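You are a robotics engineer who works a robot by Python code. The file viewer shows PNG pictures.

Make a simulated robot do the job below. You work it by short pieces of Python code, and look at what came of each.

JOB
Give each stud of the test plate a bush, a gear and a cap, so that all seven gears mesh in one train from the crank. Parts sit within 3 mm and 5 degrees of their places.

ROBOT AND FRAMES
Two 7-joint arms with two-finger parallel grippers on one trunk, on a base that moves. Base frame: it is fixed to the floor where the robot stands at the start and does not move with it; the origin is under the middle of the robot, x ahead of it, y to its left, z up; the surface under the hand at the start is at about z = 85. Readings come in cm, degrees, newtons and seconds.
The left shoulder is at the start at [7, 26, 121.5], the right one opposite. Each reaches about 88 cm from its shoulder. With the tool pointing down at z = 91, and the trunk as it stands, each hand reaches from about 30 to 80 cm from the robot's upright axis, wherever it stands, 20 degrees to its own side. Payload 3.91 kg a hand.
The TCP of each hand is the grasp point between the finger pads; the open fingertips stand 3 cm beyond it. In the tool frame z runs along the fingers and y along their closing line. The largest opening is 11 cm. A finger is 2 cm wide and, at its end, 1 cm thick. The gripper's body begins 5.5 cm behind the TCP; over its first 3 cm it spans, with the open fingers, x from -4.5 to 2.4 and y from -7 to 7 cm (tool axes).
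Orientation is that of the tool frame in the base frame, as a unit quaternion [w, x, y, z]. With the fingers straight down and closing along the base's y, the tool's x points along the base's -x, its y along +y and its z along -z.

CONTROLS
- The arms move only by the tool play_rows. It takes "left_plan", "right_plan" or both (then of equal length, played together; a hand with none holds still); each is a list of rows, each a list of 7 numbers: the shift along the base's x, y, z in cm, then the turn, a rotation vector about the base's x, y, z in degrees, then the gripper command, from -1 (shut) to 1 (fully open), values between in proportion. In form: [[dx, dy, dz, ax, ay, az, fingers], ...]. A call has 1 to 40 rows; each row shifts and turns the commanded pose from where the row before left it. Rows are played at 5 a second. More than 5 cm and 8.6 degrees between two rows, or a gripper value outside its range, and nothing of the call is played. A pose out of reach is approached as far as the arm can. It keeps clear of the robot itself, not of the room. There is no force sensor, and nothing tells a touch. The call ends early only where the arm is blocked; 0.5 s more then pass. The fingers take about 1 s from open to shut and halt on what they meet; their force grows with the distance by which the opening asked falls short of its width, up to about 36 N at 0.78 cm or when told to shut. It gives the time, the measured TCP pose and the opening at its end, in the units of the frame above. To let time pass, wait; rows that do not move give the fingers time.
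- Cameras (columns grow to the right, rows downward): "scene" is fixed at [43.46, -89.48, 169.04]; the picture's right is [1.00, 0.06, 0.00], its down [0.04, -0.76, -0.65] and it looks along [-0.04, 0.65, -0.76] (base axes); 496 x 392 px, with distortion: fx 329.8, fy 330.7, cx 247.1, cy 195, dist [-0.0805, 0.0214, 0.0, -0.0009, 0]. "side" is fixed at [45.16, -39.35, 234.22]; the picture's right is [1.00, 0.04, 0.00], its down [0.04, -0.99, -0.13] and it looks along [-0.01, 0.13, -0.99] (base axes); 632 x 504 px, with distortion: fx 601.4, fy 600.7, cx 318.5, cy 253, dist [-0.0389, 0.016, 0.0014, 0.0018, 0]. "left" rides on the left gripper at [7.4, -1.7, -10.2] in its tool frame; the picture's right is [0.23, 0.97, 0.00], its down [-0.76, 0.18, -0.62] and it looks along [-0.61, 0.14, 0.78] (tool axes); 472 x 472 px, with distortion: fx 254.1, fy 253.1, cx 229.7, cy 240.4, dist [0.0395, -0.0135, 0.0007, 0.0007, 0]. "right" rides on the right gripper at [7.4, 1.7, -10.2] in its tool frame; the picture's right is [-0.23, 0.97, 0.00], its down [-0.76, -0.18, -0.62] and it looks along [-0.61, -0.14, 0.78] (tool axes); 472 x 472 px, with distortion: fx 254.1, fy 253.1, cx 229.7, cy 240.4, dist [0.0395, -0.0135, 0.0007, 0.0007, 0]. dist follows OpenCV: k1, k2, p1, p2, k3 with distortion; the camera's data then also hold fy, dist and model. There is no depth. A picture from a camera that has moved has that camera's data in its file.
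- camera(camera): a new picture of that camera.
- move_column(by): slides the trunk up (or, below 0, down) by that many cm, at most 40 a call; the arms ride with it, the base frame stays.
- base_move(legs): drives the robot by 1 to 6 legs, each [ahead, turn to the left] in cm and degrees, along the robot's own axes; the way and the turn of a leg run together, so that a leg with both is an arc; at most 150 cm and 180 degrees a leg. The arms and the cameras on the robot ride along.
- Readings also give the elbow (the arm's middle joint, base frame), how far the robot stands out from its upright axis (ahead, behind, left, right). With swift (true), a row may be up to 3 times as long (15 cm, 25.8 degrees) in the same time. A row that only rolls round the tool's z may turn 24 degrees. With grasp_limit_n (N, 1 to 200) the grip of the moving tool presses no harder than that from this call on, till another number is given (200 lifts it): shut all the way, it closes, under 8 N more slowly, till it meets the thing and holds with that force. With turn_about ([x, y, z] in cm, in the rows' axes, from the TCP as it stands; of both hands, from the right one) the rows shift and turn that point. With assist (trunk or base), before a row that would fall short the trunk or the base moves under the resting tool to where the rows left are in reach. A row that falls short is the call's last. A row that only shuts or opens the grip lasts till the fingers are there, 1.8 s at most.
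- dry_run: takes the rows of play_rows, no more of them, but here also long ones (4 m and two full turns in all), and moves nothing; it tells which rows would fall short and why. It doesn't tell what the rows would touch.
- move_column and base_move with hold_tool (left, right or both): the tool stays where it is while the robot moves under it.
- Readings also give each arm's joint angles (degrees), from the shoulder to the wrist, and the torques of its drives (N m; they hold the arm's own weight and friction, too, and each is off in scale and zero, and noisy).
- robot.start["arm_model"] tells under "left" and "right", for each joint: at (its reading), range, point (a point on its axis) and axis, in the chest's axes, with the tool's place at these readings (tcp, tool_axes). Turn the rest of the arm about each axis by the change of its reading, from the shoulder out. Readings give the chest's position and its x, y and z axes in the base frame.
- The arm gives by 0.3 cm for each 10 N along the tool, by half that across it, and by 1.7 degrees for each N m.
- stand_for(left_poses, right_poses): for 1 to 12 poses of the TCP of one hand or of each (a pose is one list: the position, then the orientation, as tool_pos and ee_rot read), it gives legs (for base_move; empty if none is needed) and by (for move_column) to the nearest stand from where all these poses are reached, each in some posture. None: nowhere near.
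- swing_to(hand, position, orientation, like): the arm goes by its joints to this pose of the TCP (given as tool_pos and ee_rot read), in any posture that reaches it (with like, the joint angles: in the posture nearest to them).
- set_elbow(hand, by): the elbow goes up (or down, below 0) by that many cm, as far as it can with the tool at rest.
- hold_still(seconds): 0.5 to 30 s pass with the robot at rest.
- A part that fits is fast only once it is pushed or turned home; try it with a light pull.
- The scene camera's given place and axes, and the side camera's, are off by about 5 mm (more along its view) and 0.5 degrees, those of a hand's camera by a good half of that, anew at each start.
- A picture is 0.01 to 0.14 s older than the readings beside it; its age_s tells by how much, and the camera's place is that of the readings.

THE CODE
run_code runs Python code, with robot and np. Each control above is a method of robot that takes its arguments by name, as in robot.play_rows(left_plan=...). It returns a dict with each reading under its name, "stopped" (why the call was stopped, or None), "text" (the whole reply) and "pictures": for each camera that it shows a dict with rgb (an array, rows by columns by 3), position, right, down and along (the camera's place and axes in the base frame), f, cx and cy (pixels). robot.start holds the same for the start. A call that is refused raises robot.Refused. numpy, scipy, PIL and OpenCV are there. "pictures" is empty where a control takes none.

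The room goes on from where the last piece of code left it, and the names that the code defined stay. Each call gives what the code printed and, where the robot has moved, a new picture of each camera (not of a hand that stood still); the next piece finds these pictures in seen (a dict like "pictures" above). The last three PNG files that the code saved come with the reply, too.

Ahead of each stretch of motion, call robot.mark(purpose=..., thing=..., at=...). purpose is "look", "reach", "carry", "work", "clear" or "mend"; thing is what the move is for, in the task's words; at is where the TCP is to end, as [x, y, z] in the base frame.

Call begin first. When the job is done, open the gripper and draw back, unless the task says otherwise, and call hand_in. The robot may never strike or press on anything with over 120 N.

Request:
begin()

```text
The code runs in /workdir/runs/start0.
time_s: 0.0
left_tool_pos: [45.65, 2.99, 122.03]
left_ee_rot: [0.0, 0.001, 1.0, 0.0]
left_gripper_width: 11.03
left_joint angles: [144.9, 1.4, -118.7, 96.9, -55.4, 51.4, -172.5]
left_joint torques: [15.07, 6.21, 5.69, -7.6, 0.08, 0.23, -0.1]
left_elbow: [30.15, 24.04, 151.73]
right_tool_pos: [38.31, -44.18, 115.88]
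right_ee_rot: [0.0, 0.001, 1.0, 0.001]
right_gripper_width: 11.01
right_joint angles: [-9.1, 140.0, 8.2, 122.7, -54.6, 36.9, 142.9]
right_joint torques: [9.76, 11.2, 5.89, -3.2, -0.05, 0.01, -0.1]
right_elbow: [14.82, -50.02, 150.05]
trunk travel left (down, up): [-72.5, 21.5]
robot x, y, heading: [-0.09, -0.26, 0.0]
stands out: [50.4, 28.4, 32.9, 58.1]
chest position: [-0.07, -0.02, 121.49]
chest axes: [[1.0, 0.0, -0.0001], [0.0, 1.0, 0.0002], [0.0001, -0.0002, 1.0]]
at 0 s; pictures: scene, right, left, side
```

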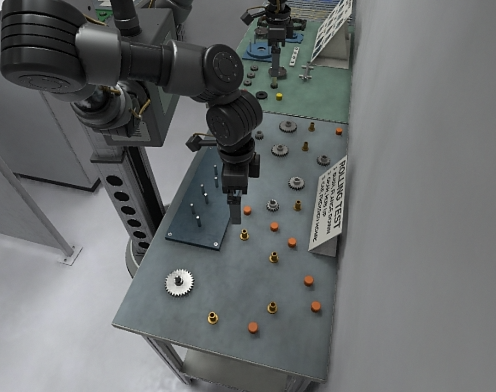

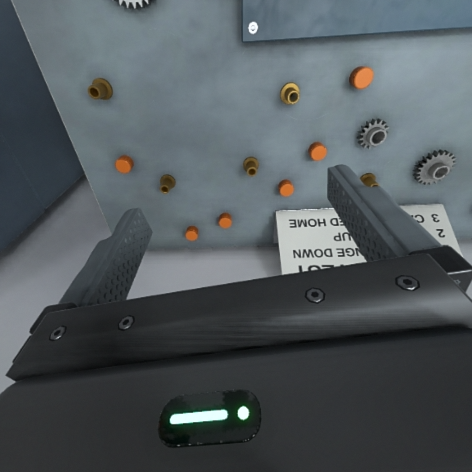

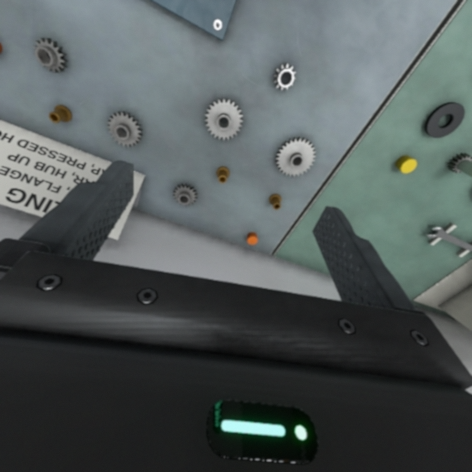

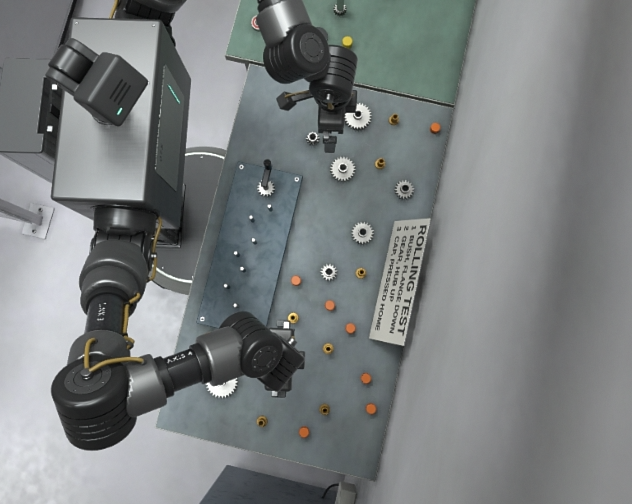

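```python
import numpy as np, cv2, os
from PIL import Image
S=robot.start
print(S.keys())
print(S['text'][:3000])
for k,p in S['pictures'].items():
    print(k,{a:(b if a!='rgb' else b.shape) for a,b in p.items()})
print(S['arm_model'])
def crop(p,box,s,name):
    im=Image.fromarray(p['rgb'] if isinstance(p,dict) else p).crop(box)
    im=im.resize((im.width*s,im.height*s),Image.BICUBIC); im.save(name)
crop(S['pictures']['side'],(180,80,460,300),4,'a.png')
crop(S['pictures']['side'],(150,250,440,480),4,'b.png')
crop(S['pictures']['scene'],(100,100,360,390),4,'c.png')
```

```text
dict_keys(['stopped', 'text', 'time_s', 'left_tool_pos', 'left_ee_rot', 'left_gripper_width', 'left_joint angles', 'left_joint torques', 'left_elbow', 'right_tool_pos', 'right_ee_rot', 'right_gripper_width', 'right_joint angles', 'right_joint torques', 'right_elbow', 'trunk travel left (down, up)', 'robot x, y, heading', 'stands out', 'chest position', 'chest axes', 'pictures', 'arm_model'])
time_s: 0.0
left_tool_pos: [45.65, 2.99, 122.03]
left_ee_rot: [0.0, 0.001, 1.0, 0.0]
left_gripper_width: 11.03
left_joint angles: [144.9, 1.4, -118.7, 96.9, -55.4, 51.4, -172.5]
left_joint torques: [15.07, 6.21, 5.69, -7.6, 0.08, 0.23, -0.1]
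left_elbow: [30.15, 24.04, 151.73]
right_tool_pos: [38.31, -44.18, 115.88]
right_ee_rot: [0.0, 0.001, 1.0, 0.001]
right_gripper_width: 11.01
right_joint angles: [-9.1, 140.0, 8.2, 122.7, -54.6, 36.9, 142.9]
right_joint torques: [9.76, 11.2, 5.89, -3.2, -0.05, 0.01, -0.1]
right_elbow: [14.82, -50.02, 150.05]
trunk travel left (down, up): [-72.5, 21.5]
robot x, y, heading: [-0.09, -0.26, 0.0]
stands out: [50.4, 28.4, 32.9, 58.1]
chest position: [-0.07, -0.02, 121.49]
chest axes: [[1.0, 0.0, -0.0001], [0.0, 1.0, 0.0002], [0.0001, -0.0002, 1.0]]
scene {'position': array([ 43.46, -89.48, 169.04]), 'right': array([0.9983, 0.0584, 0.    ]), 'down': array([ 0.0444, -0.759 , -0.6496]), 'along': array([-0.038 ,  0.6485, -0.7603]), 'f': 329.8, 'cx': 247.1, 'cy': 195.0, 'fy': 330.7, 'dist': array([-0.0805,  0.0214,  0.    , -0.0009,  0.    ]), 'model': 'radial', 'age_s': 0.105, 'rgb': (392, 496, 3)}
right {'position': array([ 30.92, -42.36, 126.  ]), 'right': array([2.276e-01, 9.738e-01, 2.000e-04]), 'down': array([ 0.7609, -0.178 ,  0.6239]), 'along': array([ 0.6076, -0.1419, -0.7814]), 'f': 254.1, 'cx': 229.7, 'cy': 240.4, 'fy': 253.1, 'dist': array([ 0.0395, -0.0135,  0.0007,  0.0007,  0.    ]), 'model': 'radial', 'age_s': 0.025, 'rgb': (472, 472, 3)}
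left {'position': array([ 38.24,   1.29, 132.25]), 'right': array([-2.285e-01,  9.736e-01, -1.000e-04]), 'down': array([0.7624, 0.1791, 0.6219]), 'along': array([ 0.6054,  0.1419, -0.7832]), 'f': 254.1, 'cx': 229.7, 'cy': 240.4, 'fy': 253.1, 'dist': array([ 0.0395, -0.0135,  0.0007,  0.0007,  0.    ]), 'model': 'radial', 'age_s': 0.047, 'rgb': (472, 472, 3)}
side {'position': array([ 45.16, -39.35, 234.22]), 'right': array([0.9992, 0.0389, 0.    ]), 'down': array([ 0.0386, -0.9903, -0.1333]), 'along': array([-0.0052,  0.1332, -0.9911]), 'f': 601.4, 'cx': 318.5, 'cy': 253.0, 'fy': 600.7, 'dist': array([-0.0389,  0.016 ,  0.0014,  0.0018,  0.    ]), 'model': 'radial', 'age_s': 0.084, 'rgb': (504, 632, 3)}
{'left': {'at': [144.93, 1.39, -118.66, 96.94, -55.36, 51.37, -172.46], 'range': [[-66.0, 170.0], [-23.0, 147.0], [-147.0, 147.0], [2.0, 144.0], [-84.0, 84.0], [-115.0, 115.0], [-172.0, 172.0]], 'point': [[6.98, 18.8, 0.0], [6.98, 26.04, 0.0], [13.5, 26.32, 9.29], [29.97, 24.24, 30.17], [39.6, 3.71, 24.36], [45.61, 2.92, 19.51], [45.61, 2.92, 14.01]], 'axis': [[0.0, -1.0, 0.0002], [-0.8186, 0.0001, 0.5744], [-0.5743, -0.0245, -0.8183], [0.7116, 0.4793, -0.5137], [-0.619, 0.0818, -0.7811], [0.131, 0.9914, 0.0], [0.0002, 0.0, 1.0]], 'slides': [False, False, False, False, False, False, False], 'tcp': [45.6, 2.92, 0.51], 'tool_axes': [[-1.0, -0.0003, 0.0002], [-0.0003, 1.0, 0.0], [-0.0002, 0.0, -1.0]]}, 'right': {'at': [-9.12, 139.96, 8.23, 122.68, -54.55, 36.92, 142.91], 'range': [[-66.0, 170.0], [-23.0, 147.0], [-147.0, 147.0], [2.0, 144.0], [-84.0, 84.0], [-115.0, 115.0], [-172.0, 172.0]], 'point': [[6.98, -18.76, 0.01], [6.98, -25.99, 0.01], [8.36, -33.29, 8.6], [14.65, -49.99, 28.42], [34.48, -41.29, 19.52], [38.19, -44.1, 13.33], [38.19, -44.1, 7.83]], 'axis': [[0.0, -1.0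, 0.0002], [-0.9874, 0.0, 0.1583], [0.1212, -0.6432, 0.756], [-0.0405, 0.7578, 0.6512], [0.6375, -0.4823, 0.6009], [0.6033, 0.7975, 0.0], [0.0002, -0.0001, -1.0]], 'slides': [False, False, False, False, False, False, False], 'tcp': [38.2, -44.1, -5.67], 'tool_axes': [[-1.0, 0.0003, -0.0002], [0.0003, 1.0, -0.0001], [0.0002, -0.0001, -1.0]]}}
at 0 s; pictures: a.png, b.png, c.png
```

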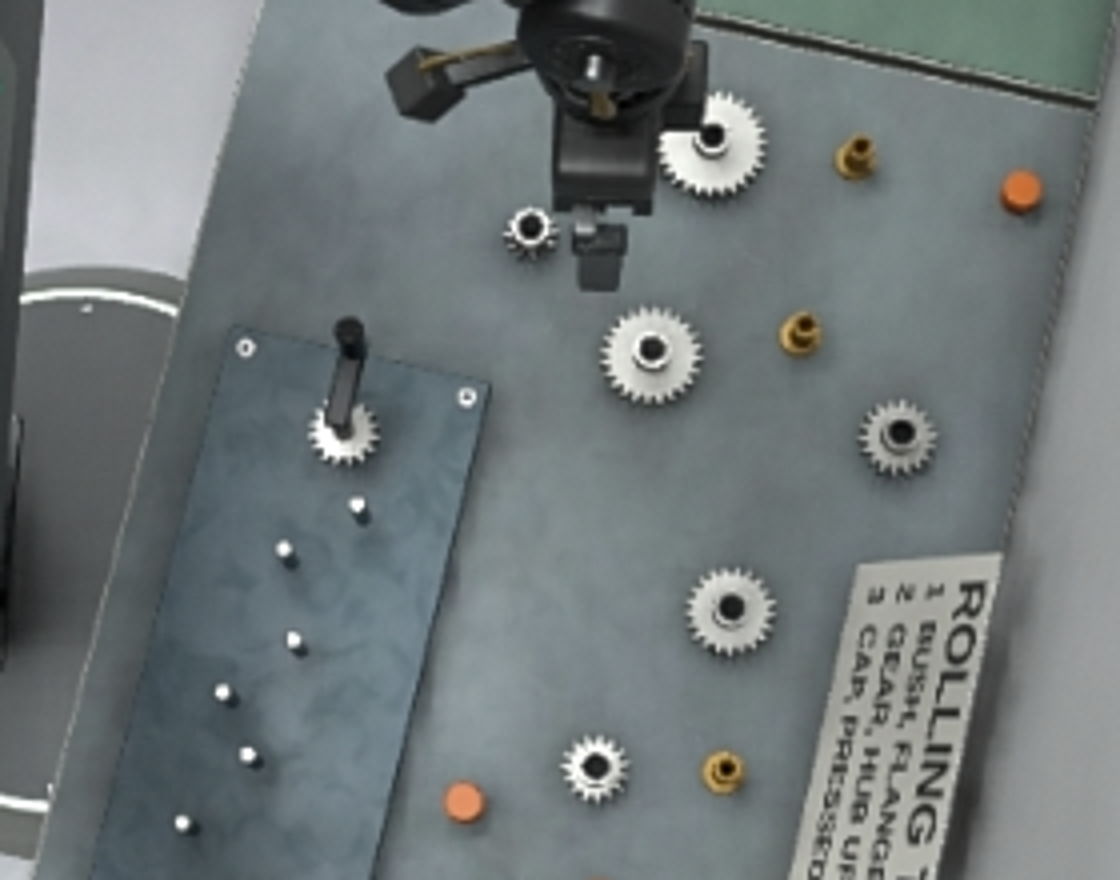

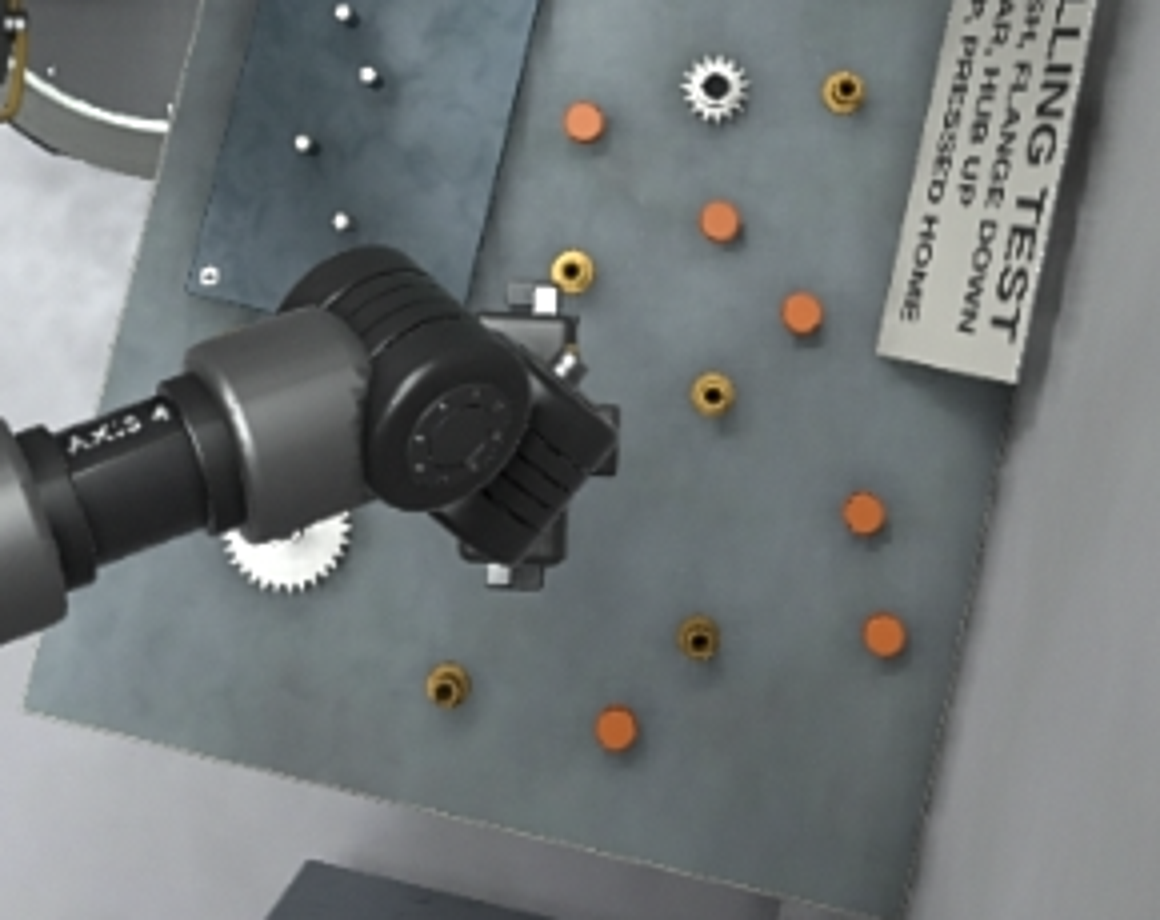

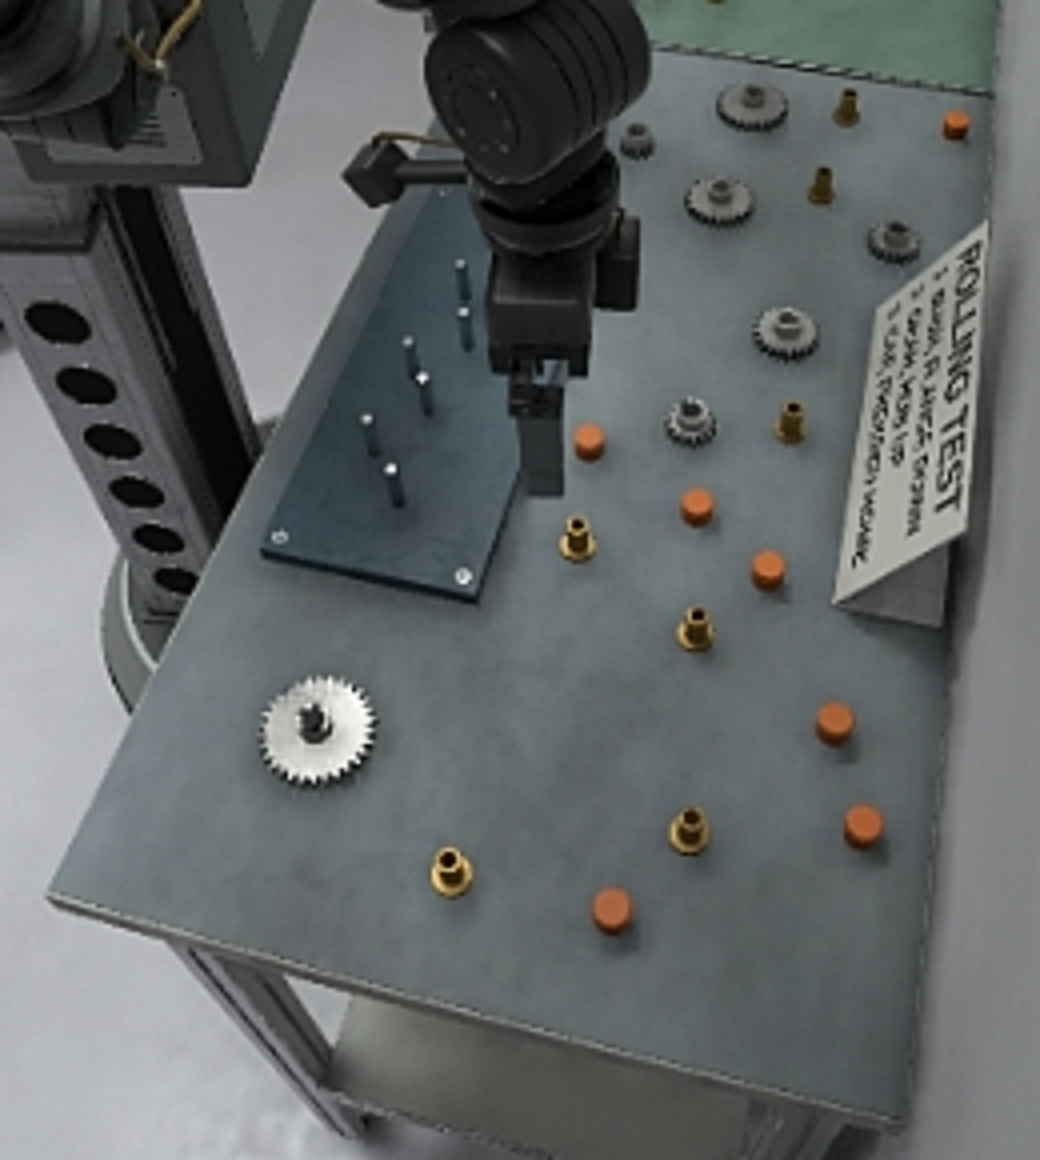

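```python
from scipy.spatial.transform import Rotation as Rot
from scipy.optimize import least_squares
P0=S['pictures']
def K_(p): return np.array([[p['f'],0,p['cx']],[0,p['fy'],p['cy']],[0,0,1.]])
def Rc(p):
    M=np.array([p['right'],p['down'],p['along']],float)
    u,s,vt=np.linalg.svd(M); return u@vt
def proj(p,X):
    X=np.atleast_2d(np.array(X,float))
    c=(X-p['position'])@Rc(p).T
    x=c[:,0]/c[:,2]; y=c[:,1]/c[:,2]
    k1,k2,p1,p2,k3=p['dist']; r2=x*x+y*y
    d=1+k1*r2+k2*r2*r2+k3*r2**3
    xd=x*d+2*p1*x*y+p2*(r2+2*x*x); yd=y*d+p1*(r2+2*y*y)+2*p2*x*y
    return np.stack([p['f']*xd+p['cx'],p['fy']*yd+p['cy']],1)
def ray(p,uv):
    uv=np.atleast_2d(np.array(uv,float))
    n=cv2.undistortPointsIter(uv.reshape(-1,1,2),K_(p),np.array(p['dist'],float),None,None,(cv2.TERM_CRITERIA_COUNT|cv2.TERM_CRITERIA_EPS,50,1e-10)).reshape(-1,2)
    d=np.c_[n,np.ones(len(n))]@Rc(p)
    return d/np.linalg.norm(d,axis=1,keepdims=True)
def onz(p,uv,z):
    d=ray(p,uv); t=(z-p['position'][2])/d[:,2]
    return p['position']+d*t[:,None]
def tri(obs):
    A=np.zeros((3,3));b=np.zeros(3)
    for p,uv in obs:
        d=ray(p,uv)[0]; M=np.eye(3)-np.outer(d,d); A+=M;b+=M@p['position']
    X=np.linalg.solve(A,b)
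    return X,[np.round(proj(p,X)[0]-uv,1) for p,uv in obs]
crop(P0['right'],(60,0,472,290),3,'a.png')
crop(P0['left'],(0,0,340,260),3,'b.png')
crop(P0['side'],(195,150,310,340),6,'c.png')
```

```text
at 0 s; pictures: a.png, b.png, c.png
```

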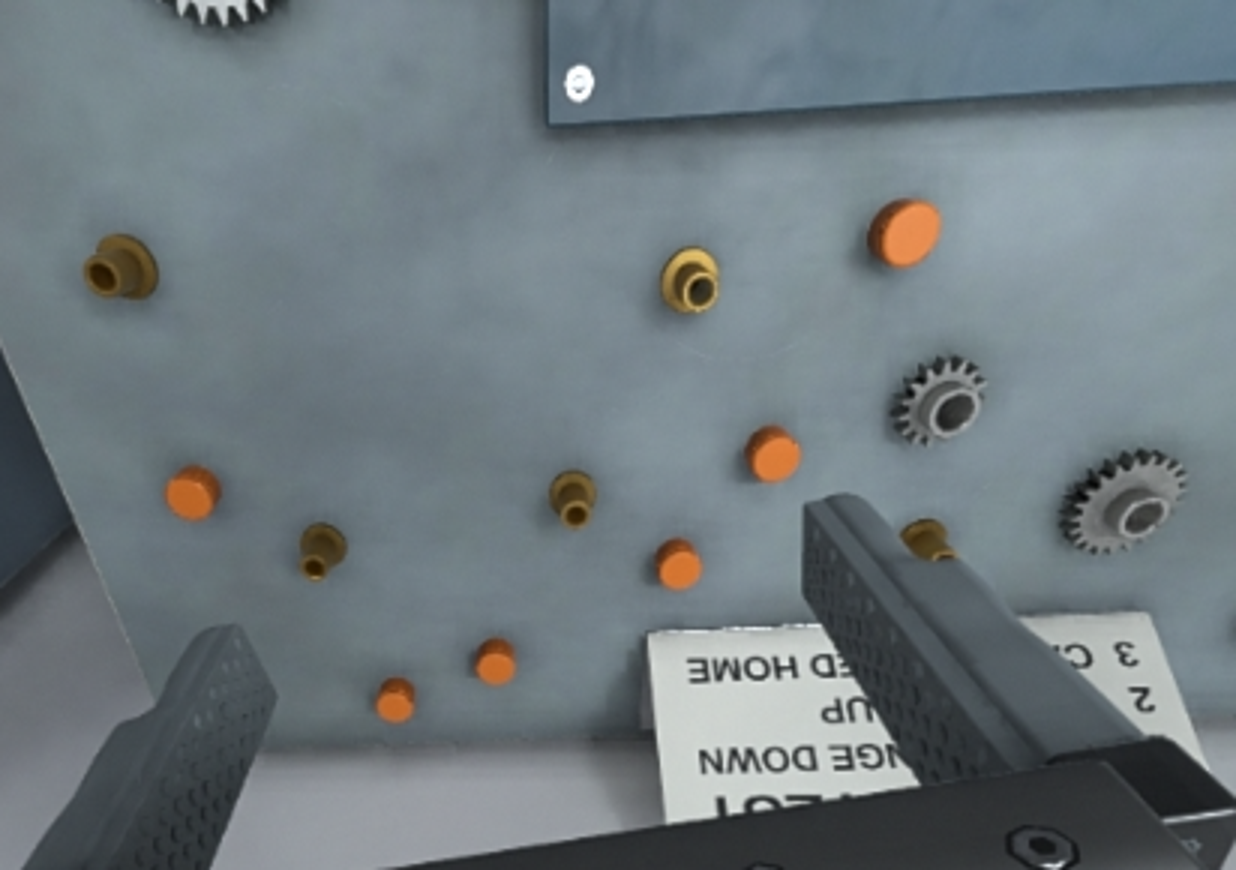

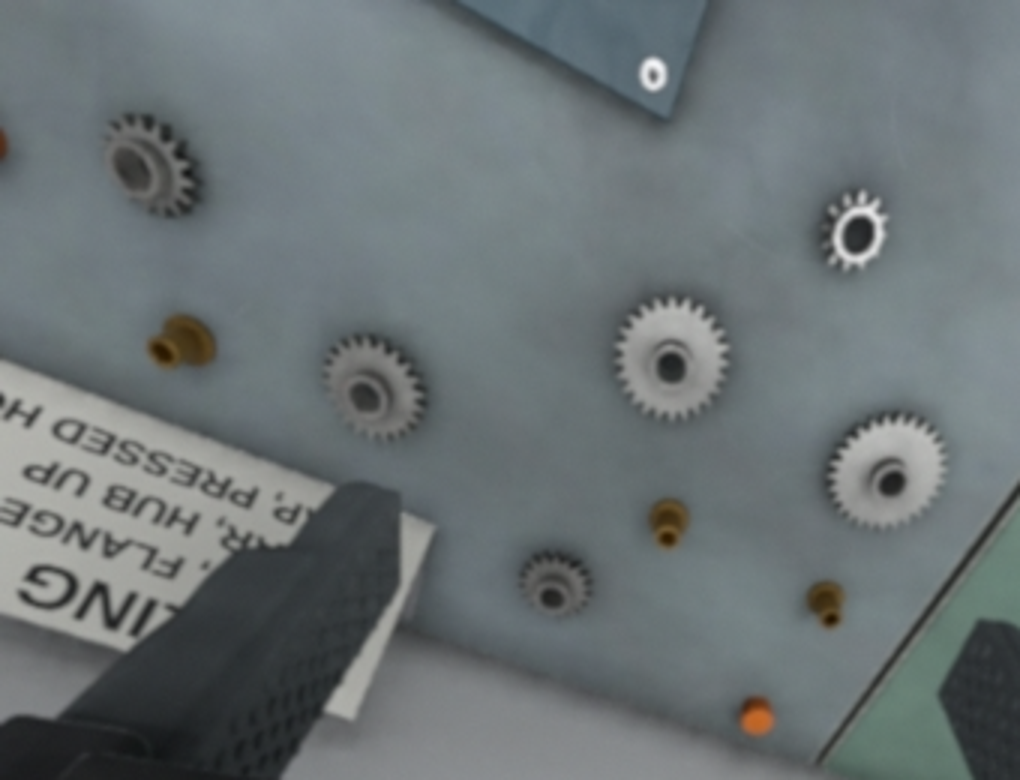

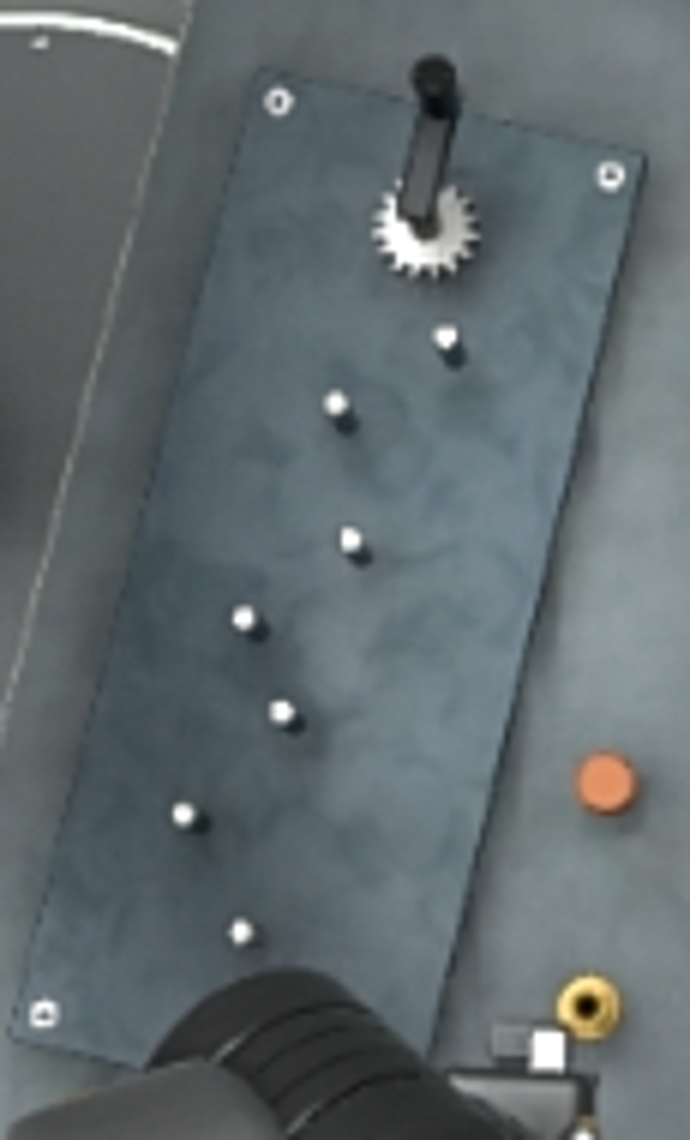

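```python
sd=P0['side']; sc=P0['scene']
def A(u,v): return (180+(u+.5)/4-.5,80+(v+.5)/4-.5)
def B(u,v): return (150+(u+.5)/4-.5,250+(v+.5)/4-.5)
def C(u,v): return (100+(u+.5)/4-.5,100+(v+.5)/4-.5)
def D(u,v): return (195+(u+.5)/6-.5,150+(v+.5)/6-.5)
def Rr(u,v): return (60+(u+.5)/3-.5,(v+.5)/3-.5)
def Ll(u,v): return ((u+.5)/3-.5,(v+.5)/3-.5)
r0=P0['right'];l0=P0['left']
obs={
's2':[(sd,D(336,403)),(sc,C(461,264))],
's3':[(sd,D(351,539)),(sc,C(464,313))],
's4':[(sd,D(244,617)),(sc,C(408,342))],
's5':[(sd,D(281,712)),(sc,C(422,378))],
's6':[(sd,D(184,814)),(sc,C(367,420))],
's7':[(sd,D(241,931)),(sc,C(391,469))],
'scrA':[(sd,D(44,1013)),(sc,C(279,537))],
'scrB':[(r0,Rr(579,83)),(sc,C(463,576))],
'scrC':[(l0,Ll(653,74)),(sd,D(610,175))],
'c1':[(sd,B(584,121)),(sc,C(589,437)),(r0,Rr(908,234))],
'c2':[(sd,B(720,220)),(sc,C(697,502)),(r0,Rr(775,457))],
'c3':[(sd,B(802,313)),(sc,C(768,565)),(r0,Rr(680,568))],
'c4':[(sd,B(865,512)),(sc,C(835,717)),(r0,Rr(496,666))],
'c5':[(sd,B(885,635)),(sc,C(864,821)),(r0,Rr(395,704))],
'c6':[(sd,B(617,729)),(sc,C(612,905)),(r0,Rr(190,496))],
'c7':[(sd,A(1022,189)),(sc,C(956,120)),(l0,Ll(758,720))],
'b1':[(sd,B(571,270)),(sc,C(577,523)),(r0,Rr(700,290))],
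'b2':[(sd,B(713,395)),(sc,C(697,613)),(r0,Rr(576,513))],
'b3':[(sd,B(699,641)),(sc,C(691,815)),(r0,Rr(314,567))],
'b4':[(sd,B(444,691)),(sc,C(450,857)),(r0,Rr(101,275))],
'b5':[(sd,B(847,88)),(sc,C(793,407)),(l0,Ll(162,351))],
'b6':[(sd,A(805,324)),(sc,C(824,172)),(l0,Ll(668,537))],
'b7':[(sd,A(861,147)),(sc,C(849,93)),(l0,Ll(830,618))],
'gA':[(sd,A(712,135)),(sc,C(753,92)),(l0,Ll(891,483))],
'gB':[(sd,A(531,226)),(sc,C(637,130)),(l0,Ll(858,235))],
'gC':[(sd,A(652,348)),(sc,C(720,185)),(l0,Ll(671,367))],
'gD':[(sd,A(902,431)),(sc,C(897,228)),(l0,Ll(551,597))],
'gE':[(sd,A(732,606)),(sc,C(787,317)),(l0,Ll(366,397)),(r0,Rr(1143,516))],
'gF':[(sd,A(596,765)),(sc,C(691,406)),(l0,Ll(132,172)),(r0,Rr(955,410))],
}
X0={}
for k,o in obs.items():
    X,e=tri(o); X0[k]=X; print(k,np.round(X,2),e)
print(onz(sd,D(446,337),90), onz(sd,D(427,227),87.5), onz(sc,C(313,714),87.3))
```

```text
s2 [ 28.03 -12.15  92.55] [array([ 1., -0.]), array([-0.7, -0. ])]
s3 [ 28.93 -17.62  92.51] [array([ 1., -0.]), array([-0.8, -0. ])]
s4 [ 24.86 -20.89  92.41] [array([ 1.2, -0.1]), array([-0.9, -0. ])]
s5 [ 26.54 -24.64  92.55] [array([ 1.1, -0.1]), array([-0.8, -0. ])]
s6 [ 22.93 -28.8   92.33] [array([ 1.2, -0.1]), array([-0.9, -0. ])]
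s7 [ 25.47 -33.32  92.48] [array([ 1.2, -0.1]), array([-1., -0.])]
scrA [ 17.08 -36.73  87.99] [array([ 1.3, -0.2]), array([-1.1,  0. ])]
scrB [ 31.18 -39.66  88.59] [array([1.1, 3.1]), array([-1. ,  0.2])]
scrC [37.73 -0.64 85.78] [array([-0.2,  2.6]), array([-1.1,  0.1])]
c1 [ 39.21 -26.68  88.13] [array([0.5, 0.6]), array([-1.6,  1.3]), array([4.7, 2.5])]
c2 [ 47.63 -32.21  87.9 ] [array([ 0.2, -0.1]), array([-1.7,  1.4]), array([2.8, 3.1])]
c3 [ 52.77 -37.48  87.84] [array([ 0.2, -0.7]), array([-1.9,  1.6]), array([1.8, 3.2])]
c4 [ 56.97 -49.09  87.61] [array([ 0.3, -1. ]), array([-2.1,  1.6]), array([1.3, 2.8])]
c5 [ 58.43 -56.18  87.46] [array([ 0.6, -1.4]), array([-2.3,  1.7]), array([0.8, 2.7])]
c6 [ 42.73 -62.21  87.59] [array([ 0.7, -1.6]), array([-2. ,  1.1]), array([0.1, 2.5])]
c7 [72.51 14.28 87.85] [array([-0.6, -2. ]), array([-2.,  2.]), array([-1.3,  4.5])]
b1 [ 38.87 -35.73  89.86] [array([0.4, 0.3]), array([-1.8,  0.8]), array([2.9, 3.1])]
b2 [ 47.56 -42.56  89.42] [array([ 0.2, -0.6]), array([-2. ,  1.3]), array([1.7, 3.4])]
b3 [ 47.36 -56.84  89.12] [array([ 0.7, -1.1]), array([-2.1,  1.1]), array([0.7, 2.5])]
b4 [ 32.64 -60.29  89.21] [array([ 1.3, -1.2]), array([-2.1,  0.5]), array([0. , 2.2])]
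b5 [ 54.92 -23.43  88.79] [array([-0.2, -2.2]), array([-2.1,  1.6]), array([-1.5,  4.9])]
b6 [58.86  4.41 89.22] [array([-0.5, -1.8]), array([-1.9,  1.4]), array([-1.7,  4.8])]
b7 [61.97 15.92 89.52] [array([-0.9, -1.6]), array([-1.8,  1.6]), array([-1.6,  5. ])]
gA [52.66 16.31 89.19] [array([-0.7, -1.1]), array([-1.7,  0.9]), array([-2.,  5.])]
gB [41.58  9.85 89.4 ] [array([-0.5, -1.1]), array([-1.4,  0.3]), array([-2.9,  5.2])]
gC [49.38  2.49 89.05] [array([-0.6, -1.6]), array([-1.7,  0.9]), array([-2.2,  4.9])]
gD [65.12 -2.02 88.44] [array([-0.5, -1.7]), array([-2. ,  1.7]), array([-1.1,  4.6])]
gE [ 54.98 -13.51  87.87] [array([-0.3, -1.2]), array([-1.8,  2.9]), array([-1.3,  3.9]), array([5.6, 0.7])]
gF [ 47.   -23.68  88.07] [array([-0.1, -1.4]), array([-1.9,  2.8]), array([-2. ,  3.4]), array([5.4, 0.8])]
[[31.81679869 -8.76085854 90.        ]] [[30.55351019 -3.57850352 87.5       ]] [[ 22.43707199 -50.25990114  87.3       ]]
at 0 s; pictures: none, as the robot has not moved
```

```python
def corr(p,c):
    # c: 3 translation (camera axes, cm), 3 rotation (camera axes, deg)
    R=Rc(p); q=dict(p)
    q['position']=p['position']+R.T@c[:3]
    R2=Rot.from_rotvec(np.radians(c[3:6])).as_matrix().T@R
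    q['right'],q['down'],q['along']=R2
    return q
for k in P0: P0[k]['cam']=k
cams=['scene','side','left','right']
sig={'scene':np.array([.4,.4,.7,.4,.4,.4]),'side':np.array([.4,.4,.7,.4,.4,.4]),'left':np.array([.25,.25,.35,.25,.25,.25]),'right':np.array([.25,.25,.35,.25,.25,.25])}
def BA(obs,X0,groups={},verbose=True):
    keys=list(obs); gk=list(groups)
    x0=np.r_[np.zeros(24),np.concatenate([X0[k] for k in keys]),[np.mean([X0[k][2] for k in groups[g] if k in X0]) for g in gk]]
    def f(x):
        c={n:x[6*i:6*i+6] for i,n in enumerate(cams)}
        r=[c[n]/sig[n] for n in cams]
        cache={}
        Xs={k:x[24+3*i:27+3*i] for i,k in enumerate(keys)}
        for k in keys:
            for p,uv in obs[k]:
                if id(p) not in cache: cache[id(p)]=corr(p,c[p['cam']])
                r.append((proj(cache[id(p)],Xs[k])[0]-uv)/0.35)
        for j,g in enumerate(gk):
            r.append(np.array([(Xs[k][2]-x[24+3*len(keys)+j])/0.03 for k in groups[g] if k in Xs]))
        return np.concatenate(r)
    s=least_squares(f,x0,loss='soft_l1',f_scale=2)
    x=s.x
    c={n:x[6*i:6*i+6] for i,n in enumerate(cams)}
    Xs={k:x[24+3*i:27+3*i] for i,k in enumerate(keys)}
    if verbose:
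        for n in cams: print(n,np.round(c[n],2))
        for k in keys: print(k,np.round(Xs[k],2),[tuple(np.round(proj(corr(p,c[p['cam']]),Xs[k])[0]-uv,1).tolist()) for p,uv in obs[k]])
    return c,Xs
groups={'s':['s%d'%i for i in range(1,8)],'c':['c%d'%i for i in range(1,8)],'b':['b%d'%i for i in range(1,8)],'g':['g'+a for a in 'ABCDEFG'],'scr':['scrA','scrB','scrC','scrD']}
CAL,X1=BA(obs,X0,groups)
```

```text
scene [-0.04  0.35  0.27 -0.45 -0.37  0.26]
side [-0.05  0.04  0.11  0.08 -0.03 -0.25]
left [ 0.01  0.15  0.12 -0.18 -0.12 -0.04]
right [ 0.02 -0.04 -0.3   0.07  0.17  0.04]
s2 [ 27.36 -11.68  90.41] [(0.0, 0.0), (-0.0, -0.1)]
s3 [ 28.3  -17.24  90.41] [(-0.0, 0.0), (0.0, -0.1)]
s4 [ 24.19 -20.6   90.41] [(0.0, 0.0), (-0.1, -0.1)]
s5 [ 25.89 -24.36  90.41] [(-0.0, -0.1), (0.1, 0.1)]
s6 [ 22.26 -28.64  90.41] [(-0.0, 0.0), (0.0, -0.0)]
s7 [ 24.82 -33.17  90.41] [(-0.0, -0.1), (0.0, 0.2)]
scrA [ 16.38 -36.74  86.22] [(-0.0, 0.1), (0.1, -0.2)]
scrB [ 30.65 -39.37  86.22] [(-0.0, -0.1), (0.4, 0.0)]
scrC [37.81 -0.64 86.23] [(0.1, 0.0), (0.0, 0.2)]
c1 [ 38.94 -26.28  86.42] [(0.1, 0.1), (-0.1, -0.1), (0.0, -0.0)]
c2 [ 47.52 -31.98  86.42] [(0.0, 0.0), (0.1, -0.2), (-0.1, -0.1)]
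c3 [ 52.75 -37.35  86.42] [(0.1, -0.3), (0.1, -0.1), (-0.2, -0.1)]
c4 [ 56.97 -49.18  86.42] [(-0.0, 0.0), (0.0, -0.0), (0.0, -0.0)]
c5 [ 58.41 -56.36  86.42] [(0.0, -0.1), (-0.1, -0.0), (-0.1, 0.1)]
c6 [ 42.57 -62.53  86.42] [(-0.1, -0.2), (0.1, 0.0), (-0.1, 0.1)]
c7 [72.66 14.6  86.42] [(0.2, -0.1), (-0.1, 0.2), (-0.0, -0.1)]
b1 [ 38.65 -35.47  87.9 ] [(0.1, 0.1), (0.0, 0.1), (0.1, -0.1)]
b2 [ 47.5  -42.53  87.9 ] [(-0.0, -0.1), (0.0, 0.1), (-0.0, 0.0)]
b3 [ 47.28 -57.09  87.9 ] [(0.1, 0.2), (0.1, -0.0), (0.1, -0.2)]
b4 [ 32.29 -60.65  87.9 ] [(0.0, 0.2), (-0.5, 0.0), (0.2, 0.1)]
b5 [ 54.84 -23.65  87.9 ] [(-0.3, -0.1), (-0.2, 0.0), (-0.1, 0.3)]
b6 [58.87  4.58 87.9 ] [(0.0, -0.1), (-0.2, -0.2), (-0.1, 0.1)]
b7 [62.08 16.38 87.9 ] [(-0.0, -0.1), (-0.0, 0.1), (-0.1, 0.0)]
gA [52.68 16.93 87.32] [(0.2, 0.0), (-0.0, -0.2), (-0.0, -0.1)]
gB [41.39 10.42 87.32] [(0.0, -0.1), (-0.0, -0.2), (-0.1, -0.0)]
gC [49.36  2.73 87.33] [(0.0, 0.1), (0.1, 0.1), (0.1, -0.0)]
gD [65.14 -2.   87.32] [(-0.2, 0.3), (-0.1, -0.1), (0.1, 0.2)]
gE [ 54.89 -13.52  87.32] [(-0.1, 0.0), (0.1, 0.1), (-0.1, 0.2), (0.1, -0.1)]
gF [ 46.93 -23.73  87.33] [(0.0, -0.1), (0.1, 0.6), (0.2, -0.4), (0.0, 0.4)]
at 0 s; pictures: none, as the robot has not moved
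```

```python
def cp(p): return corr(p,CAL[p['cam']])
def rect(p,c,z,half,res=40):
    n=int(2*half*res)
    g=(np.arange(n)+.5)/res-half
    xx,yy=np.meshgrid(c[0]+g,c[1]-g)
    uv=proj(p,np.c_[xx.ravel(),yy.ravel(),np.full(n*n,z)]).reshape(n,n,2).astype(np.float32)
    return cv2.remap(p['rgb'],uv[...,0],uv[...,1],cv2.INTER_CUBIC)
def polar(p,c,z,rs,n=360):
    th=np.arange(n)*2*np.pi/n
    rr,tt=np.meshgrid(rs,th,indexing='ij')
    uv=proj(p,np.c_[c[0]+(rr*np.cos(tt)).ravel(),c[1]+(rr*np.sin(tt)).ravel(),np.full(rr.size,z)]).reshape(len(rs),n,2).astype(np.float32)
    g=p['rgb'].astype(np.float32).mean(2)
    return cv2.remap(g,uv[...,0],uv[...,1],cv2.INTER_CUBIC)
SD,SC,R0,L0=cp(sd),cp(sc),cp(r0),cp(l0)
X1['s1']=onz(SD,D(446,337),90.41)[0]
X1['gG']=onz(SC,C(318,729),86.1)[0]
X1['crank']=onz(SD,D(427,227),87.4)[0]
print(X1['s1'],X1['gG'],X1['crank'])
tiles=[]
for k in ['gA','gB','gC','gD','gE','gF','gG','crank']:
    z=87.4 if k=='crank' else 86.1
    row=[]
    for nm,p in [('side',SD),('left',L0),('scene',SC),('right',R0)]:
        row.append(rect(p,X1[k],z,4.5,20))
        rs=np.arange(1.2,4.4,0.05)
        pol=polar(p,X1[k],z,rs)
        F=np.abs(np.fft.rfft(pol,axis=1))[:,9:40]/180
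        i,j=np.unravel_index(F.argmax(),F.shape)
        print(k,nm,'N',j+9,'r',round(rs[i],2),'amp',round(float(F[i,j]),1),end=' | ')
    print()
    tiles.append(np.vstack(row))
Image.fromarray(np.hstack(tiles)).save('a.png')
ch=['crank']+['s%d'%i for i in range(1,8)]
print([round(np.linalg.norm((X1[a]-X1[b])[:2]),2) for a,b in zip(ch,ch[1:])])
```

```text
[31.67260491 -8.7540046  90.41      ] [ 22.15942168 -51.83957869  86.1       ] [30.33763743 -3.46254702 87.4       ]
gA side N 27 r 3.3 amp 39.1 | gA left N 27 r 3.35 amp 22.5 | gA scene N 13 r 3.35 amp 4.5 | gA right N 9 r 1.2 amp 0.0 | 
gB side N 12 r 1.5 amp 26.7 | gB left N 12 r 1.5 amp 35.0 | gB scene N 9 r 4.35 amp 4.9 | gB right N 9 r 1.2 amp 0.0 | 
gC side N 24 r 2.95 amp 46.4 | gC left N 24 r 2.95 amp 29.1 | gC scene N 11 r 2.8 amp 5.8 | gC right N 9 r 1.2 amp 0.0 | 
gD side N 18 r 2.2 amp 34.7 | gD left N 18 r 2.2 amp 6.8 | gD scene N 9 r 2.45 amp 3.2 | gD right N 9 r 3.65 amp 8.1 | 
gE side N 21 r 2.6 amp 40.7 | gE left N 21 r 2.55 amp 17.7 | gE scene N 17 r 2.7 amp 7.1 | gE right N 21 r 2.55 amp 31.6 | 
gF side N 15 r 1.85 amp 37.8 | gF left N 15 r 1.8 amp 17.4 | gF scene N 16 r 2.05 amp 11.2 | gF right N 15 r 1.75 amp 32.2 | 
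gG side N 28 r 3.5 amp 32.9 | gG left N 9 r 3.5 amp 9.6 | gG scene N 29 r 3.6 amp 44.1 | gG right N 9 r 3.15 amp 14.2 | 
crank side N 15 r 1.95 amp 33.7 | crank left N 9 r 1.2 amp 0.0 | crank scene N 11 r 4.2 amp 4.9 | crank right N 9 r 1.2 amp 0.0 | 
[np.float64(5.46), np.float64(5.21), np.float64(5.64), np.float64(5.31), np.float64(4.12), np.float64(5.61), np.float64(5.2)]
at 0 s; pictures: a.png
```

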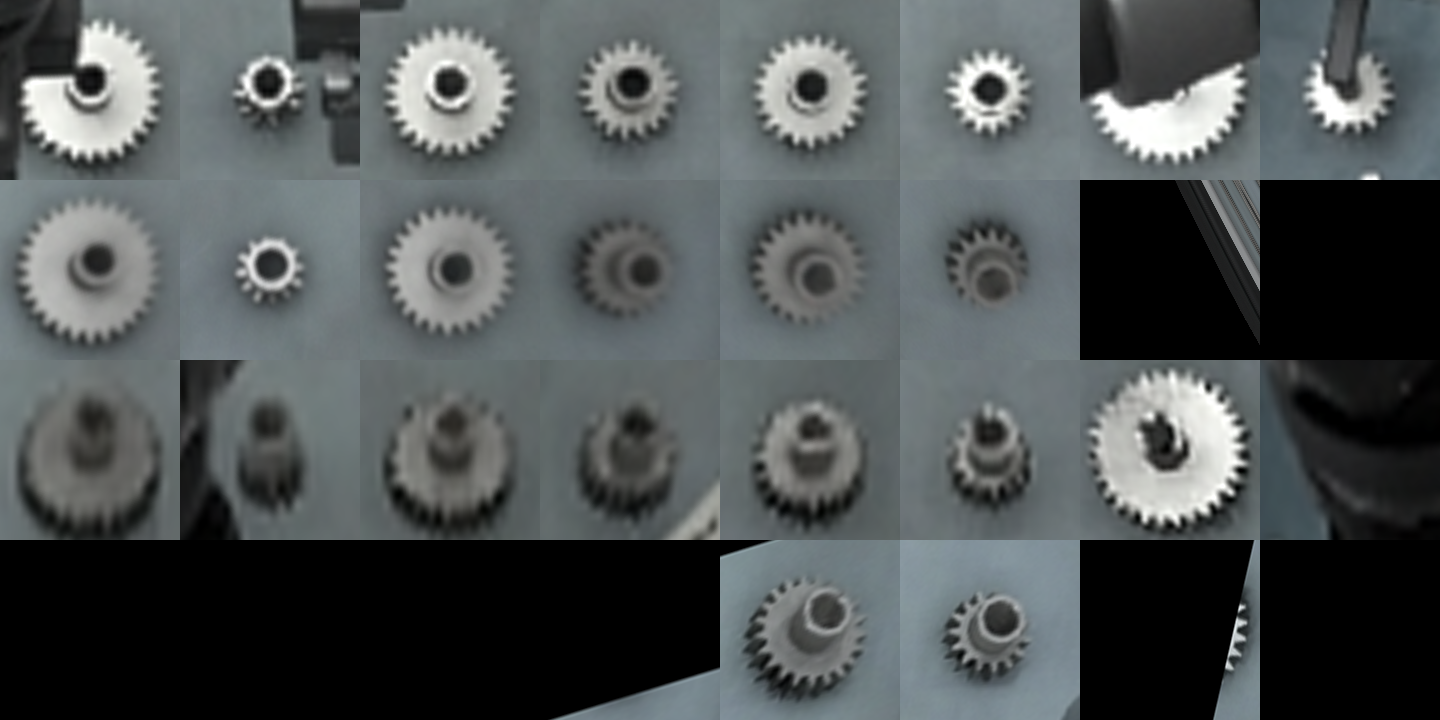

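```python
ST=dict(S)
def qR(q): return Rot.from_quat([q[1],q[2],q[3],q[0]])
def Ryaw(y): return Rot.from_euler('z',y,degrees=True)*qR([0,0,1,0])
def dr(hand,pts):
    pos=np.array(ST[hand+'_tool_pos']); R=qR(ST[hand+'_ee_rot']); rows=[]
    for p,y in pts:
        R2=Ryaw(y); rows.append(list(np.array(p)-pos)+list(np.degrees((R2*R.inv()).as_rotvec()))+[0]); pos=np.array(p);R=R2
    try:
        r=robot.dry_run(**{hand+'_plan':[[float(a) for a in r] for r in rows]})
        return r
    except robot.Refused as e: return {'text':'REF '+str(e)}
r=dr('right',[([38.65,-35.47,97],0),([38.65,-35.47,89],0),([38.65,-35.47,97],0),([31.67,-8.75,97],0),([31.67,-8.75,89.7],0)])
print(r)
for hand in ['right','left']:
    for k in ['s1','s2','s4','s6','s7','b4','b5','b6','b7','gA','gB','gC','gD','gE','gG','c5','c7']:
        if hand=='left' and k in('b4','gG','c5'): continue
        x,y=X1[k][:2]
        r=dr(hand,[([x,y,98],0),([x,y,89],0)])
        print(hand,k,r['text'][:330].replace('\n',' '))
```

```text
{'stopped': None, 'text': 'right hand would fall short: row 4, 5 (row 4: joint 2, 7 at its end (1 is at the shoulder); short by 23.6 cm and 0.0 degrees; another posture of the arm reaches the last pose; with assist the robot looks for a place from which the rows are in reach)', 'right hand would fall short': 'row 4, 5 (row 4: joint 2, 7 at its end (1 is at the shoulder); short by 23.6 cm and 0.0 degrees; another posture of the arm reaches the last pose; with assist the robot looks for a place from which the rows are in reach)', 'pictures': {}}
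right s1 right hand would fall short: row 1, 2 (row 1: joint 2, 7 at its end (1 is at the shoulder); short by 26.6 cm and 0.0 degrees; another posture of the arm reaches the last pose; with assist the robot looks for a place from which the rows are in reach)
right s2 right hand would fall short: row 1, 2 (row 1: joint 2, 4, 7 at its end (1 is at the shoulder); short by 25.2 cm and 0.0 degrees; another posture of the arm reaches the last pose; with assist the robot looks for a place from which the rows are in reach)
right s4 right hand would fall short: row 1, 2 (row 1: joint 2, 4 at its end (1 is at the shoulder); short by 20.5 cm and 0.0 degrees; the last pose is in reach with the trunk moved by 10.0 cm; with assist the robot looks for a place from which the rows are in reach)
right s6 right hand would fall short: row 1, 2 (row 1: joint 4 at its end (1 is at the shoulder); short by 17.5 cm and 0.0 degrees; the last pose is in reach with the trunk moved by 15.0 cm; with assist the robot looks for a place from which the rows are in reach)
right s7 right hand would fall short: row 1, 2 (row 1: joint 4 at its end (1 is at the shoulder); short by 13.2 cm and 0.0 degrees; the last pose is in reach with the trunk moved by 10.0 cm; with assist the robot looks for a place from which the rows are in reach)
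right b4 every row is in reach
right b5 right hand would fall short: row 1, 2 (row 1: joint 1, 2 at its end (1 is at the shoulder); short by 4.4 cm and 0.0 degrees; another posture of the arm reaches the last pose; with assist the robot looks for a place from which the rows are in reach)
right b6 right hand would fall short: row 1, 2 (row 1: joint 1, 2, 5, 7 at its end (1 is at the shoulder); short by 30.8 cm and 0.0 degrees; the last pose is in reach with the trunk moved by 5.0 cm; with assist the robot looks for a place from which the rows are in reach)
right b7 right hand would fall short: row 1, 2 (row 1: joint 2, 5, 7 at its end (1 is at the shoulder); short by 43.0 cm and 0.0 degrees; no clear posture reaches the last pose from here; it does with the tool turned by [21.0, -21.0, 0.0] degrees about the base axes; with assist the robot looks for a place from which the rows are in reac
right gA right hand would fall short: row 1, 2 (row 1: joint 5, 7 at its end (1 is at the shoulder); short by 47.8 cm and 0.0 degrees; no clear posture reaches the last pose from here; it does with the tool turned by [15.0, 0.0, 0.0] degrees about the base axes; with assist the robot looks for a place from which the rows are in reach)
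right gB right hand would fall short: row 1, 2 (row 1: joint 2, 7 at its end (1 is at the shoulder); short by 43.2 cm and 0.0 degrees; the last pose is in reach with the trunk moved by 5.0 cm; with assist the robot looks for a place from which the rows are in reach)
right gC right hand would fall short: row 1, 2 (row 1: joint 5, 7 at its end (1 is at the shoulder); short by 34.0 cm and 0.0 degrees; the last pose is in reach with the trunk moved by 5.0 cm; with assist the robot looks for a place from which the rows are in reach)
right gD right hand would fall short: row 1, 2 (row 1: joint 1, 2, 5 at its end (1 is at the shoulder); short by 27.9 cm and 0.0 degrees; another posture of the arm reaches the last pose; with assist the robot looks for a place from which the rows are in reach)
right gE right hand would fall short: row 1, 2 (row 1: joint 1, 2 at its end (1 is at the shoulder); short by 12.8 cm and 0.0 degrees; another posture of the arm reaches the last pose; with assist the robot looks for a place from which the rows are in reach)
right gG every row is in reach
right c5 right hand would fall short: row 2 (row 2: joint 1, 2 at its end (1 is at the shoulder); short by 2.9 cm and 0.0 degrees; another posture of the arm reaches the last pose; with assist the robot looks for a place from which the rows are in reach)
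right c7 right hand would fall short: row 1, 2 (row 1: joint 2, 5 at its end (1 is at the shoulder); short by 46.3 cm and 0.0 degrees; no clear posture reaches the last pose from here; with assist the robot looks for a place from which the rows are in reach)
left s1 every row is in reach
left s2 left hand would fall short: row 1, 2 (row 1: the arm would meet the robot's body; short by 4.8 cm and 0.0 degrees; the last pose is in reach with the trunk moved by 5.0 cm; with assist the robot looks for a place from which the rows are in reach)
left s4 left hand would fall short: row 1, 2 (row 1: the arm would meet the robot's body; short by 16.1 cm and 0.0 degrees; no clear posture reaches the last pose from here; it does with the tool turned by [-30.0, 0.0, 0.0] degrees about the base axes; with assist the robot looks for a place from which the rows are in reach)
left s6 left hand would fall short: row 1, 2 (row 1: the arm would meet the robot's body; short by 25.4 cm and 0.0 degrees; no clear posture reaches the last pose from here; with assist the robot looks for a place from which the rows are in reach)
left s7 left hand would fall short: row 1, 2 (row 1: the arm would meet the robot's body; short by 28.7 cm and 0.0 degrees; no clear posture reaches the last pose from here; with assist the robot looks for a place from which the rows are in reach)
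left b5 left hand would fall short: row 1, 2 (row 1: the arm would meet the robot's body; short by 19.5 cm and 0.0 degrees; no clear posture reaches the last pose from here; it does with the tool turned by [-21.0, -21.0, 0.0] degrees about the base axes; with assist the robot looks for a place from which the rows are in reach)
left b6 left hand would fall short: row 1, 2 (row 1: joint 3, 7 at its end (1 is at the shoulder); short by 2.1 cm and 0.0 degrees; another posture of the arm reaches the last pose; with assist the robot looks for a place from which the rows are in reach)
left b7 left hand would fall short: row 1, 2 (row 1: joint 3, 7 at its end (1 is at the shoulder); short by 15.7 cm and 0.0 degrees; another posture of the arm reaches the last pose; with assist the robot looks for a place from which the rows are in reach)
left gA left hand would fall short: row 1, 2 (row 1: joint 3, 7 at its end (1 is at the shoulder); short by 7.2 cm and 0.0 degrees; another posture of the arm reaches the last pose; with assist the robot looks for a place from which the rows are in reach)
left gB every row is in reach
left gC every row is in reach
left gD left hand would fall short: row 1, 2 (row 1: joint 3, 7 at its end (1 is at the shoulder); short by 8.0 cm and 0.0 degrees; the last pose is in reach with the trunk moved by -5.0 cm; with assist the robot looks for a place from which the rows are in reach)
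left gE left hand would fall short: row 1, 2 (row 1: the arm would meet the robot's body; short by 7.7 cm and 0.0 degrees; no clear posture reaches the last pose from here; it does with the base 10.0 cm ahead and 0.0 to the left; it does with the tool turned by [-15.0, 0.0, 0.0] degrees about the base axes; with assist the robot looks f
left c7 left hand would fall short: row 1, 2 (row 1: joint 3, 7 at its end (1 is at the shoulder); short by 23.8 cm and 0.0 degrees; another posture of the arm reaches the last pose; with assist the robot looks for a place from which the rows are in reach)
at 0 s; pictures: scene, side
```

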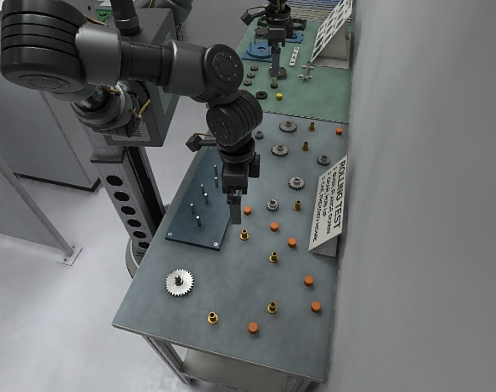

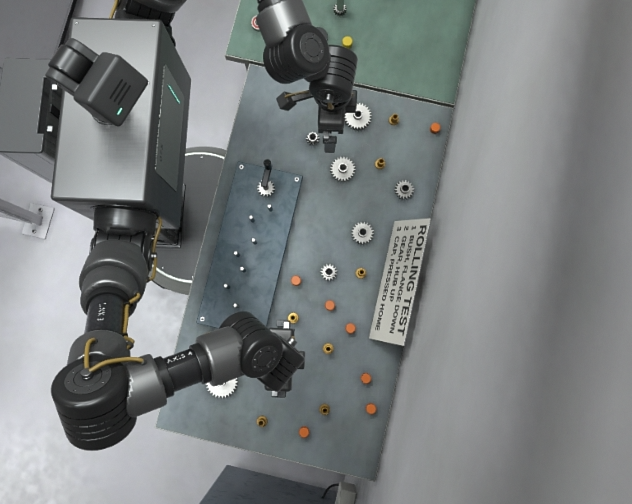

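```python
AM=S['arm_model']
def rodr(a,t):
    Kx=np.array([[0,-a[2],a[1]],[a[2],0,-a[0]],[-a[1],a[0],0]])
    return np.eye(3)+np.sin(t)*Kx+(1-np.cos(t))*Kx@Kx
MD={h:dict(at=np.array(AM[h]['at']),rng=np.array(AM[h]['range']),pt=np.array(AM[h]['point']),ax=np.array(AM[h]['axis'])/np.linalg.norm(AM[h]['axis'],axis=1,keepdims=True),tcp=np.array(AM[h]['tcp']),R=np.array(AM[h]['tool_axes']).T) for h in AM}
def fk(h,q):
    m=MD[h]; R=np.eye(3);t=np.zeros(3);pts=[];axs=[]
    for i in range(7):
        p=R@m['pt'][i]+t; a=R@m['ax'][i]; pts.append(p);axs.append(a)
        Ri=rodr(a,np.radians(q[i]-m['at'][i])); R=Ri@R; t=Ri@(t-p)+p
    return R@m['tcp']+t,R@m['R'],np.array(pts),np.array(axs)
def ik(h,p,R,q0,it=60,center=0.15):
    m=MD[h];q=np.array(q0,float);lo,hi=m['rng'].T;mid=(lo+hi)/2;hw=(hi-lo)/2
    for k in range(it):
        x,Rx,pts,axs=fk(h,q)
        e=np.r_[p-x,20*Rot.from_matrix(R@Rx.T).as_rotvec()]
        J=np.vstack([np.cross(axs,x-pts).T,20*axs.T])
        Ji=J.T@np.linalg.inv(J@J.T+1.0*np.eye(6))
        n=np.linalg.norm(e)
        if n>10:e=e*10/n
        dq=np.degrees(Ji@e)
        if k<it-10 and center:
            u=(q-mid)/hw
            g=-center*60*u**5
            dq+=(np.eye(7)-np.linalg.pinv(J)@J)@g
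        q=np.clip(q+dq,lo,hi)
    x,Rx,pts,axs=fk(h,q)
    err=np.linalg.norm(np.r_[p-x,20*Rot.from_matrix(R@Rx.T).as_rotvec()])
    return q,err,np.min(np.minimum(q-lo,hi-q)),pts
rng=np.random.default_rng(0)
def sols(h,p,yaw,chest=np.array([0,0,121.5]),n=14):
    m=MD[h];out=[]
    for i in range(n):
        q0=rng.uniform(m['rng'][:,0]*.8,m['rng'][:,1]*.8)
        q,e,mg,pts=ik(h,np.array(p)-chest,Ryaw(yaw).as_matrix(),q0)
        if e<0.1 and not any(np.abs(q-o[0]).max()<25 for o in out): out.append((q,mg,pts[3]+chest))
    return sorted(out,key=lambda o:-o[1])
import time;t=time.time()
for h in MD:
    print(h,[round(np.linalg.norm(a-b),1) for a,b in zip(MD[h]['pt'],MD[h]['pt'][1:])])
for cz in [121.5,133]:
  for k in ['s1','s6','b2','c5','gC','gA']:
    for o in sols('right',[*X1[k][:2],90],0,np.array([0,0,cz]))[:3]:
        print(cz,k,np.round(o[0]),round(o[1]),np.round(o[2]))
print(time.time()-t)
```

```text
left [np.float64(7.2), np.float64(11.4), np.float64(26.7), np.float64(23.4), np.float64(7.8), np.float64(5.5)]
right [np.float64(7.2), np.float64(11.4), np.float64(26.7), np.float64(23.4), np.float64(7.7), np.float64(5.5)]
121.5 s1 [ 100.    3. -115.  136.  -65.  -10. -142.] 8 [ 45. -25. 127.]
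121.5 b2 [  97.   58. -111.  104.  -74.   -0.  136.] 10 [ 30. -56. 123.]
121.5 b2 [-61. 135.  27. 107. -45.   8. 144.] 5 [ 33. -52. 132.]
121.5 b2 [110.  -5. 133. 107.  46.   8. 172.] 0 [ 43. -25. 132.]
121.5 c5 [  92.   45. -113.   46.  -75.   15.   93.] 9 [ 36. -51. 121.]
121.5 c5 [  44.   24.   16.   66.   13. -115.  -39.] 0 [ 33. -42.  99.]
133 s1 [  82.    5. -121.  122.  -66.  -24. -155.] 17 [ 44. -26. 126.]
133 s6 [ -13.   40.  -44.  144.   51. -113.    6.] 0 [  3. -49. 103.]
133 b2 [ 73.  55. -97.  92. -69. -11. 126.] 15 [ 30. -55. 125.]
133 b2 [  77.  -13.  105.   92.   73.  -13. -169.] 3 [ 43. -21. 124.]
133 c5 [ 45.  27.  26.  39. -53. -91.  16.] 24 [ 32. -45. 112.]
133 c5 [  76.   37. -111.   27.  -66.   20.   87.] 18 [ 38. -46. 124.]
133 c5 [ 40.  21.  23.  53.  -2. -97. -29.] 18 [ 32. -41. 108.]
133 gC [  24.  -17.  -26.   81.  -11. -110.   41.] 5 [ 24. -13. 101.]
133 gC [  30.  -12.  -46.   78.   39. -112.   10.] 3 [ 27. -16. 102.]
2.370020866394043
at 0 s; pictures: none, as the robot has not moved
```

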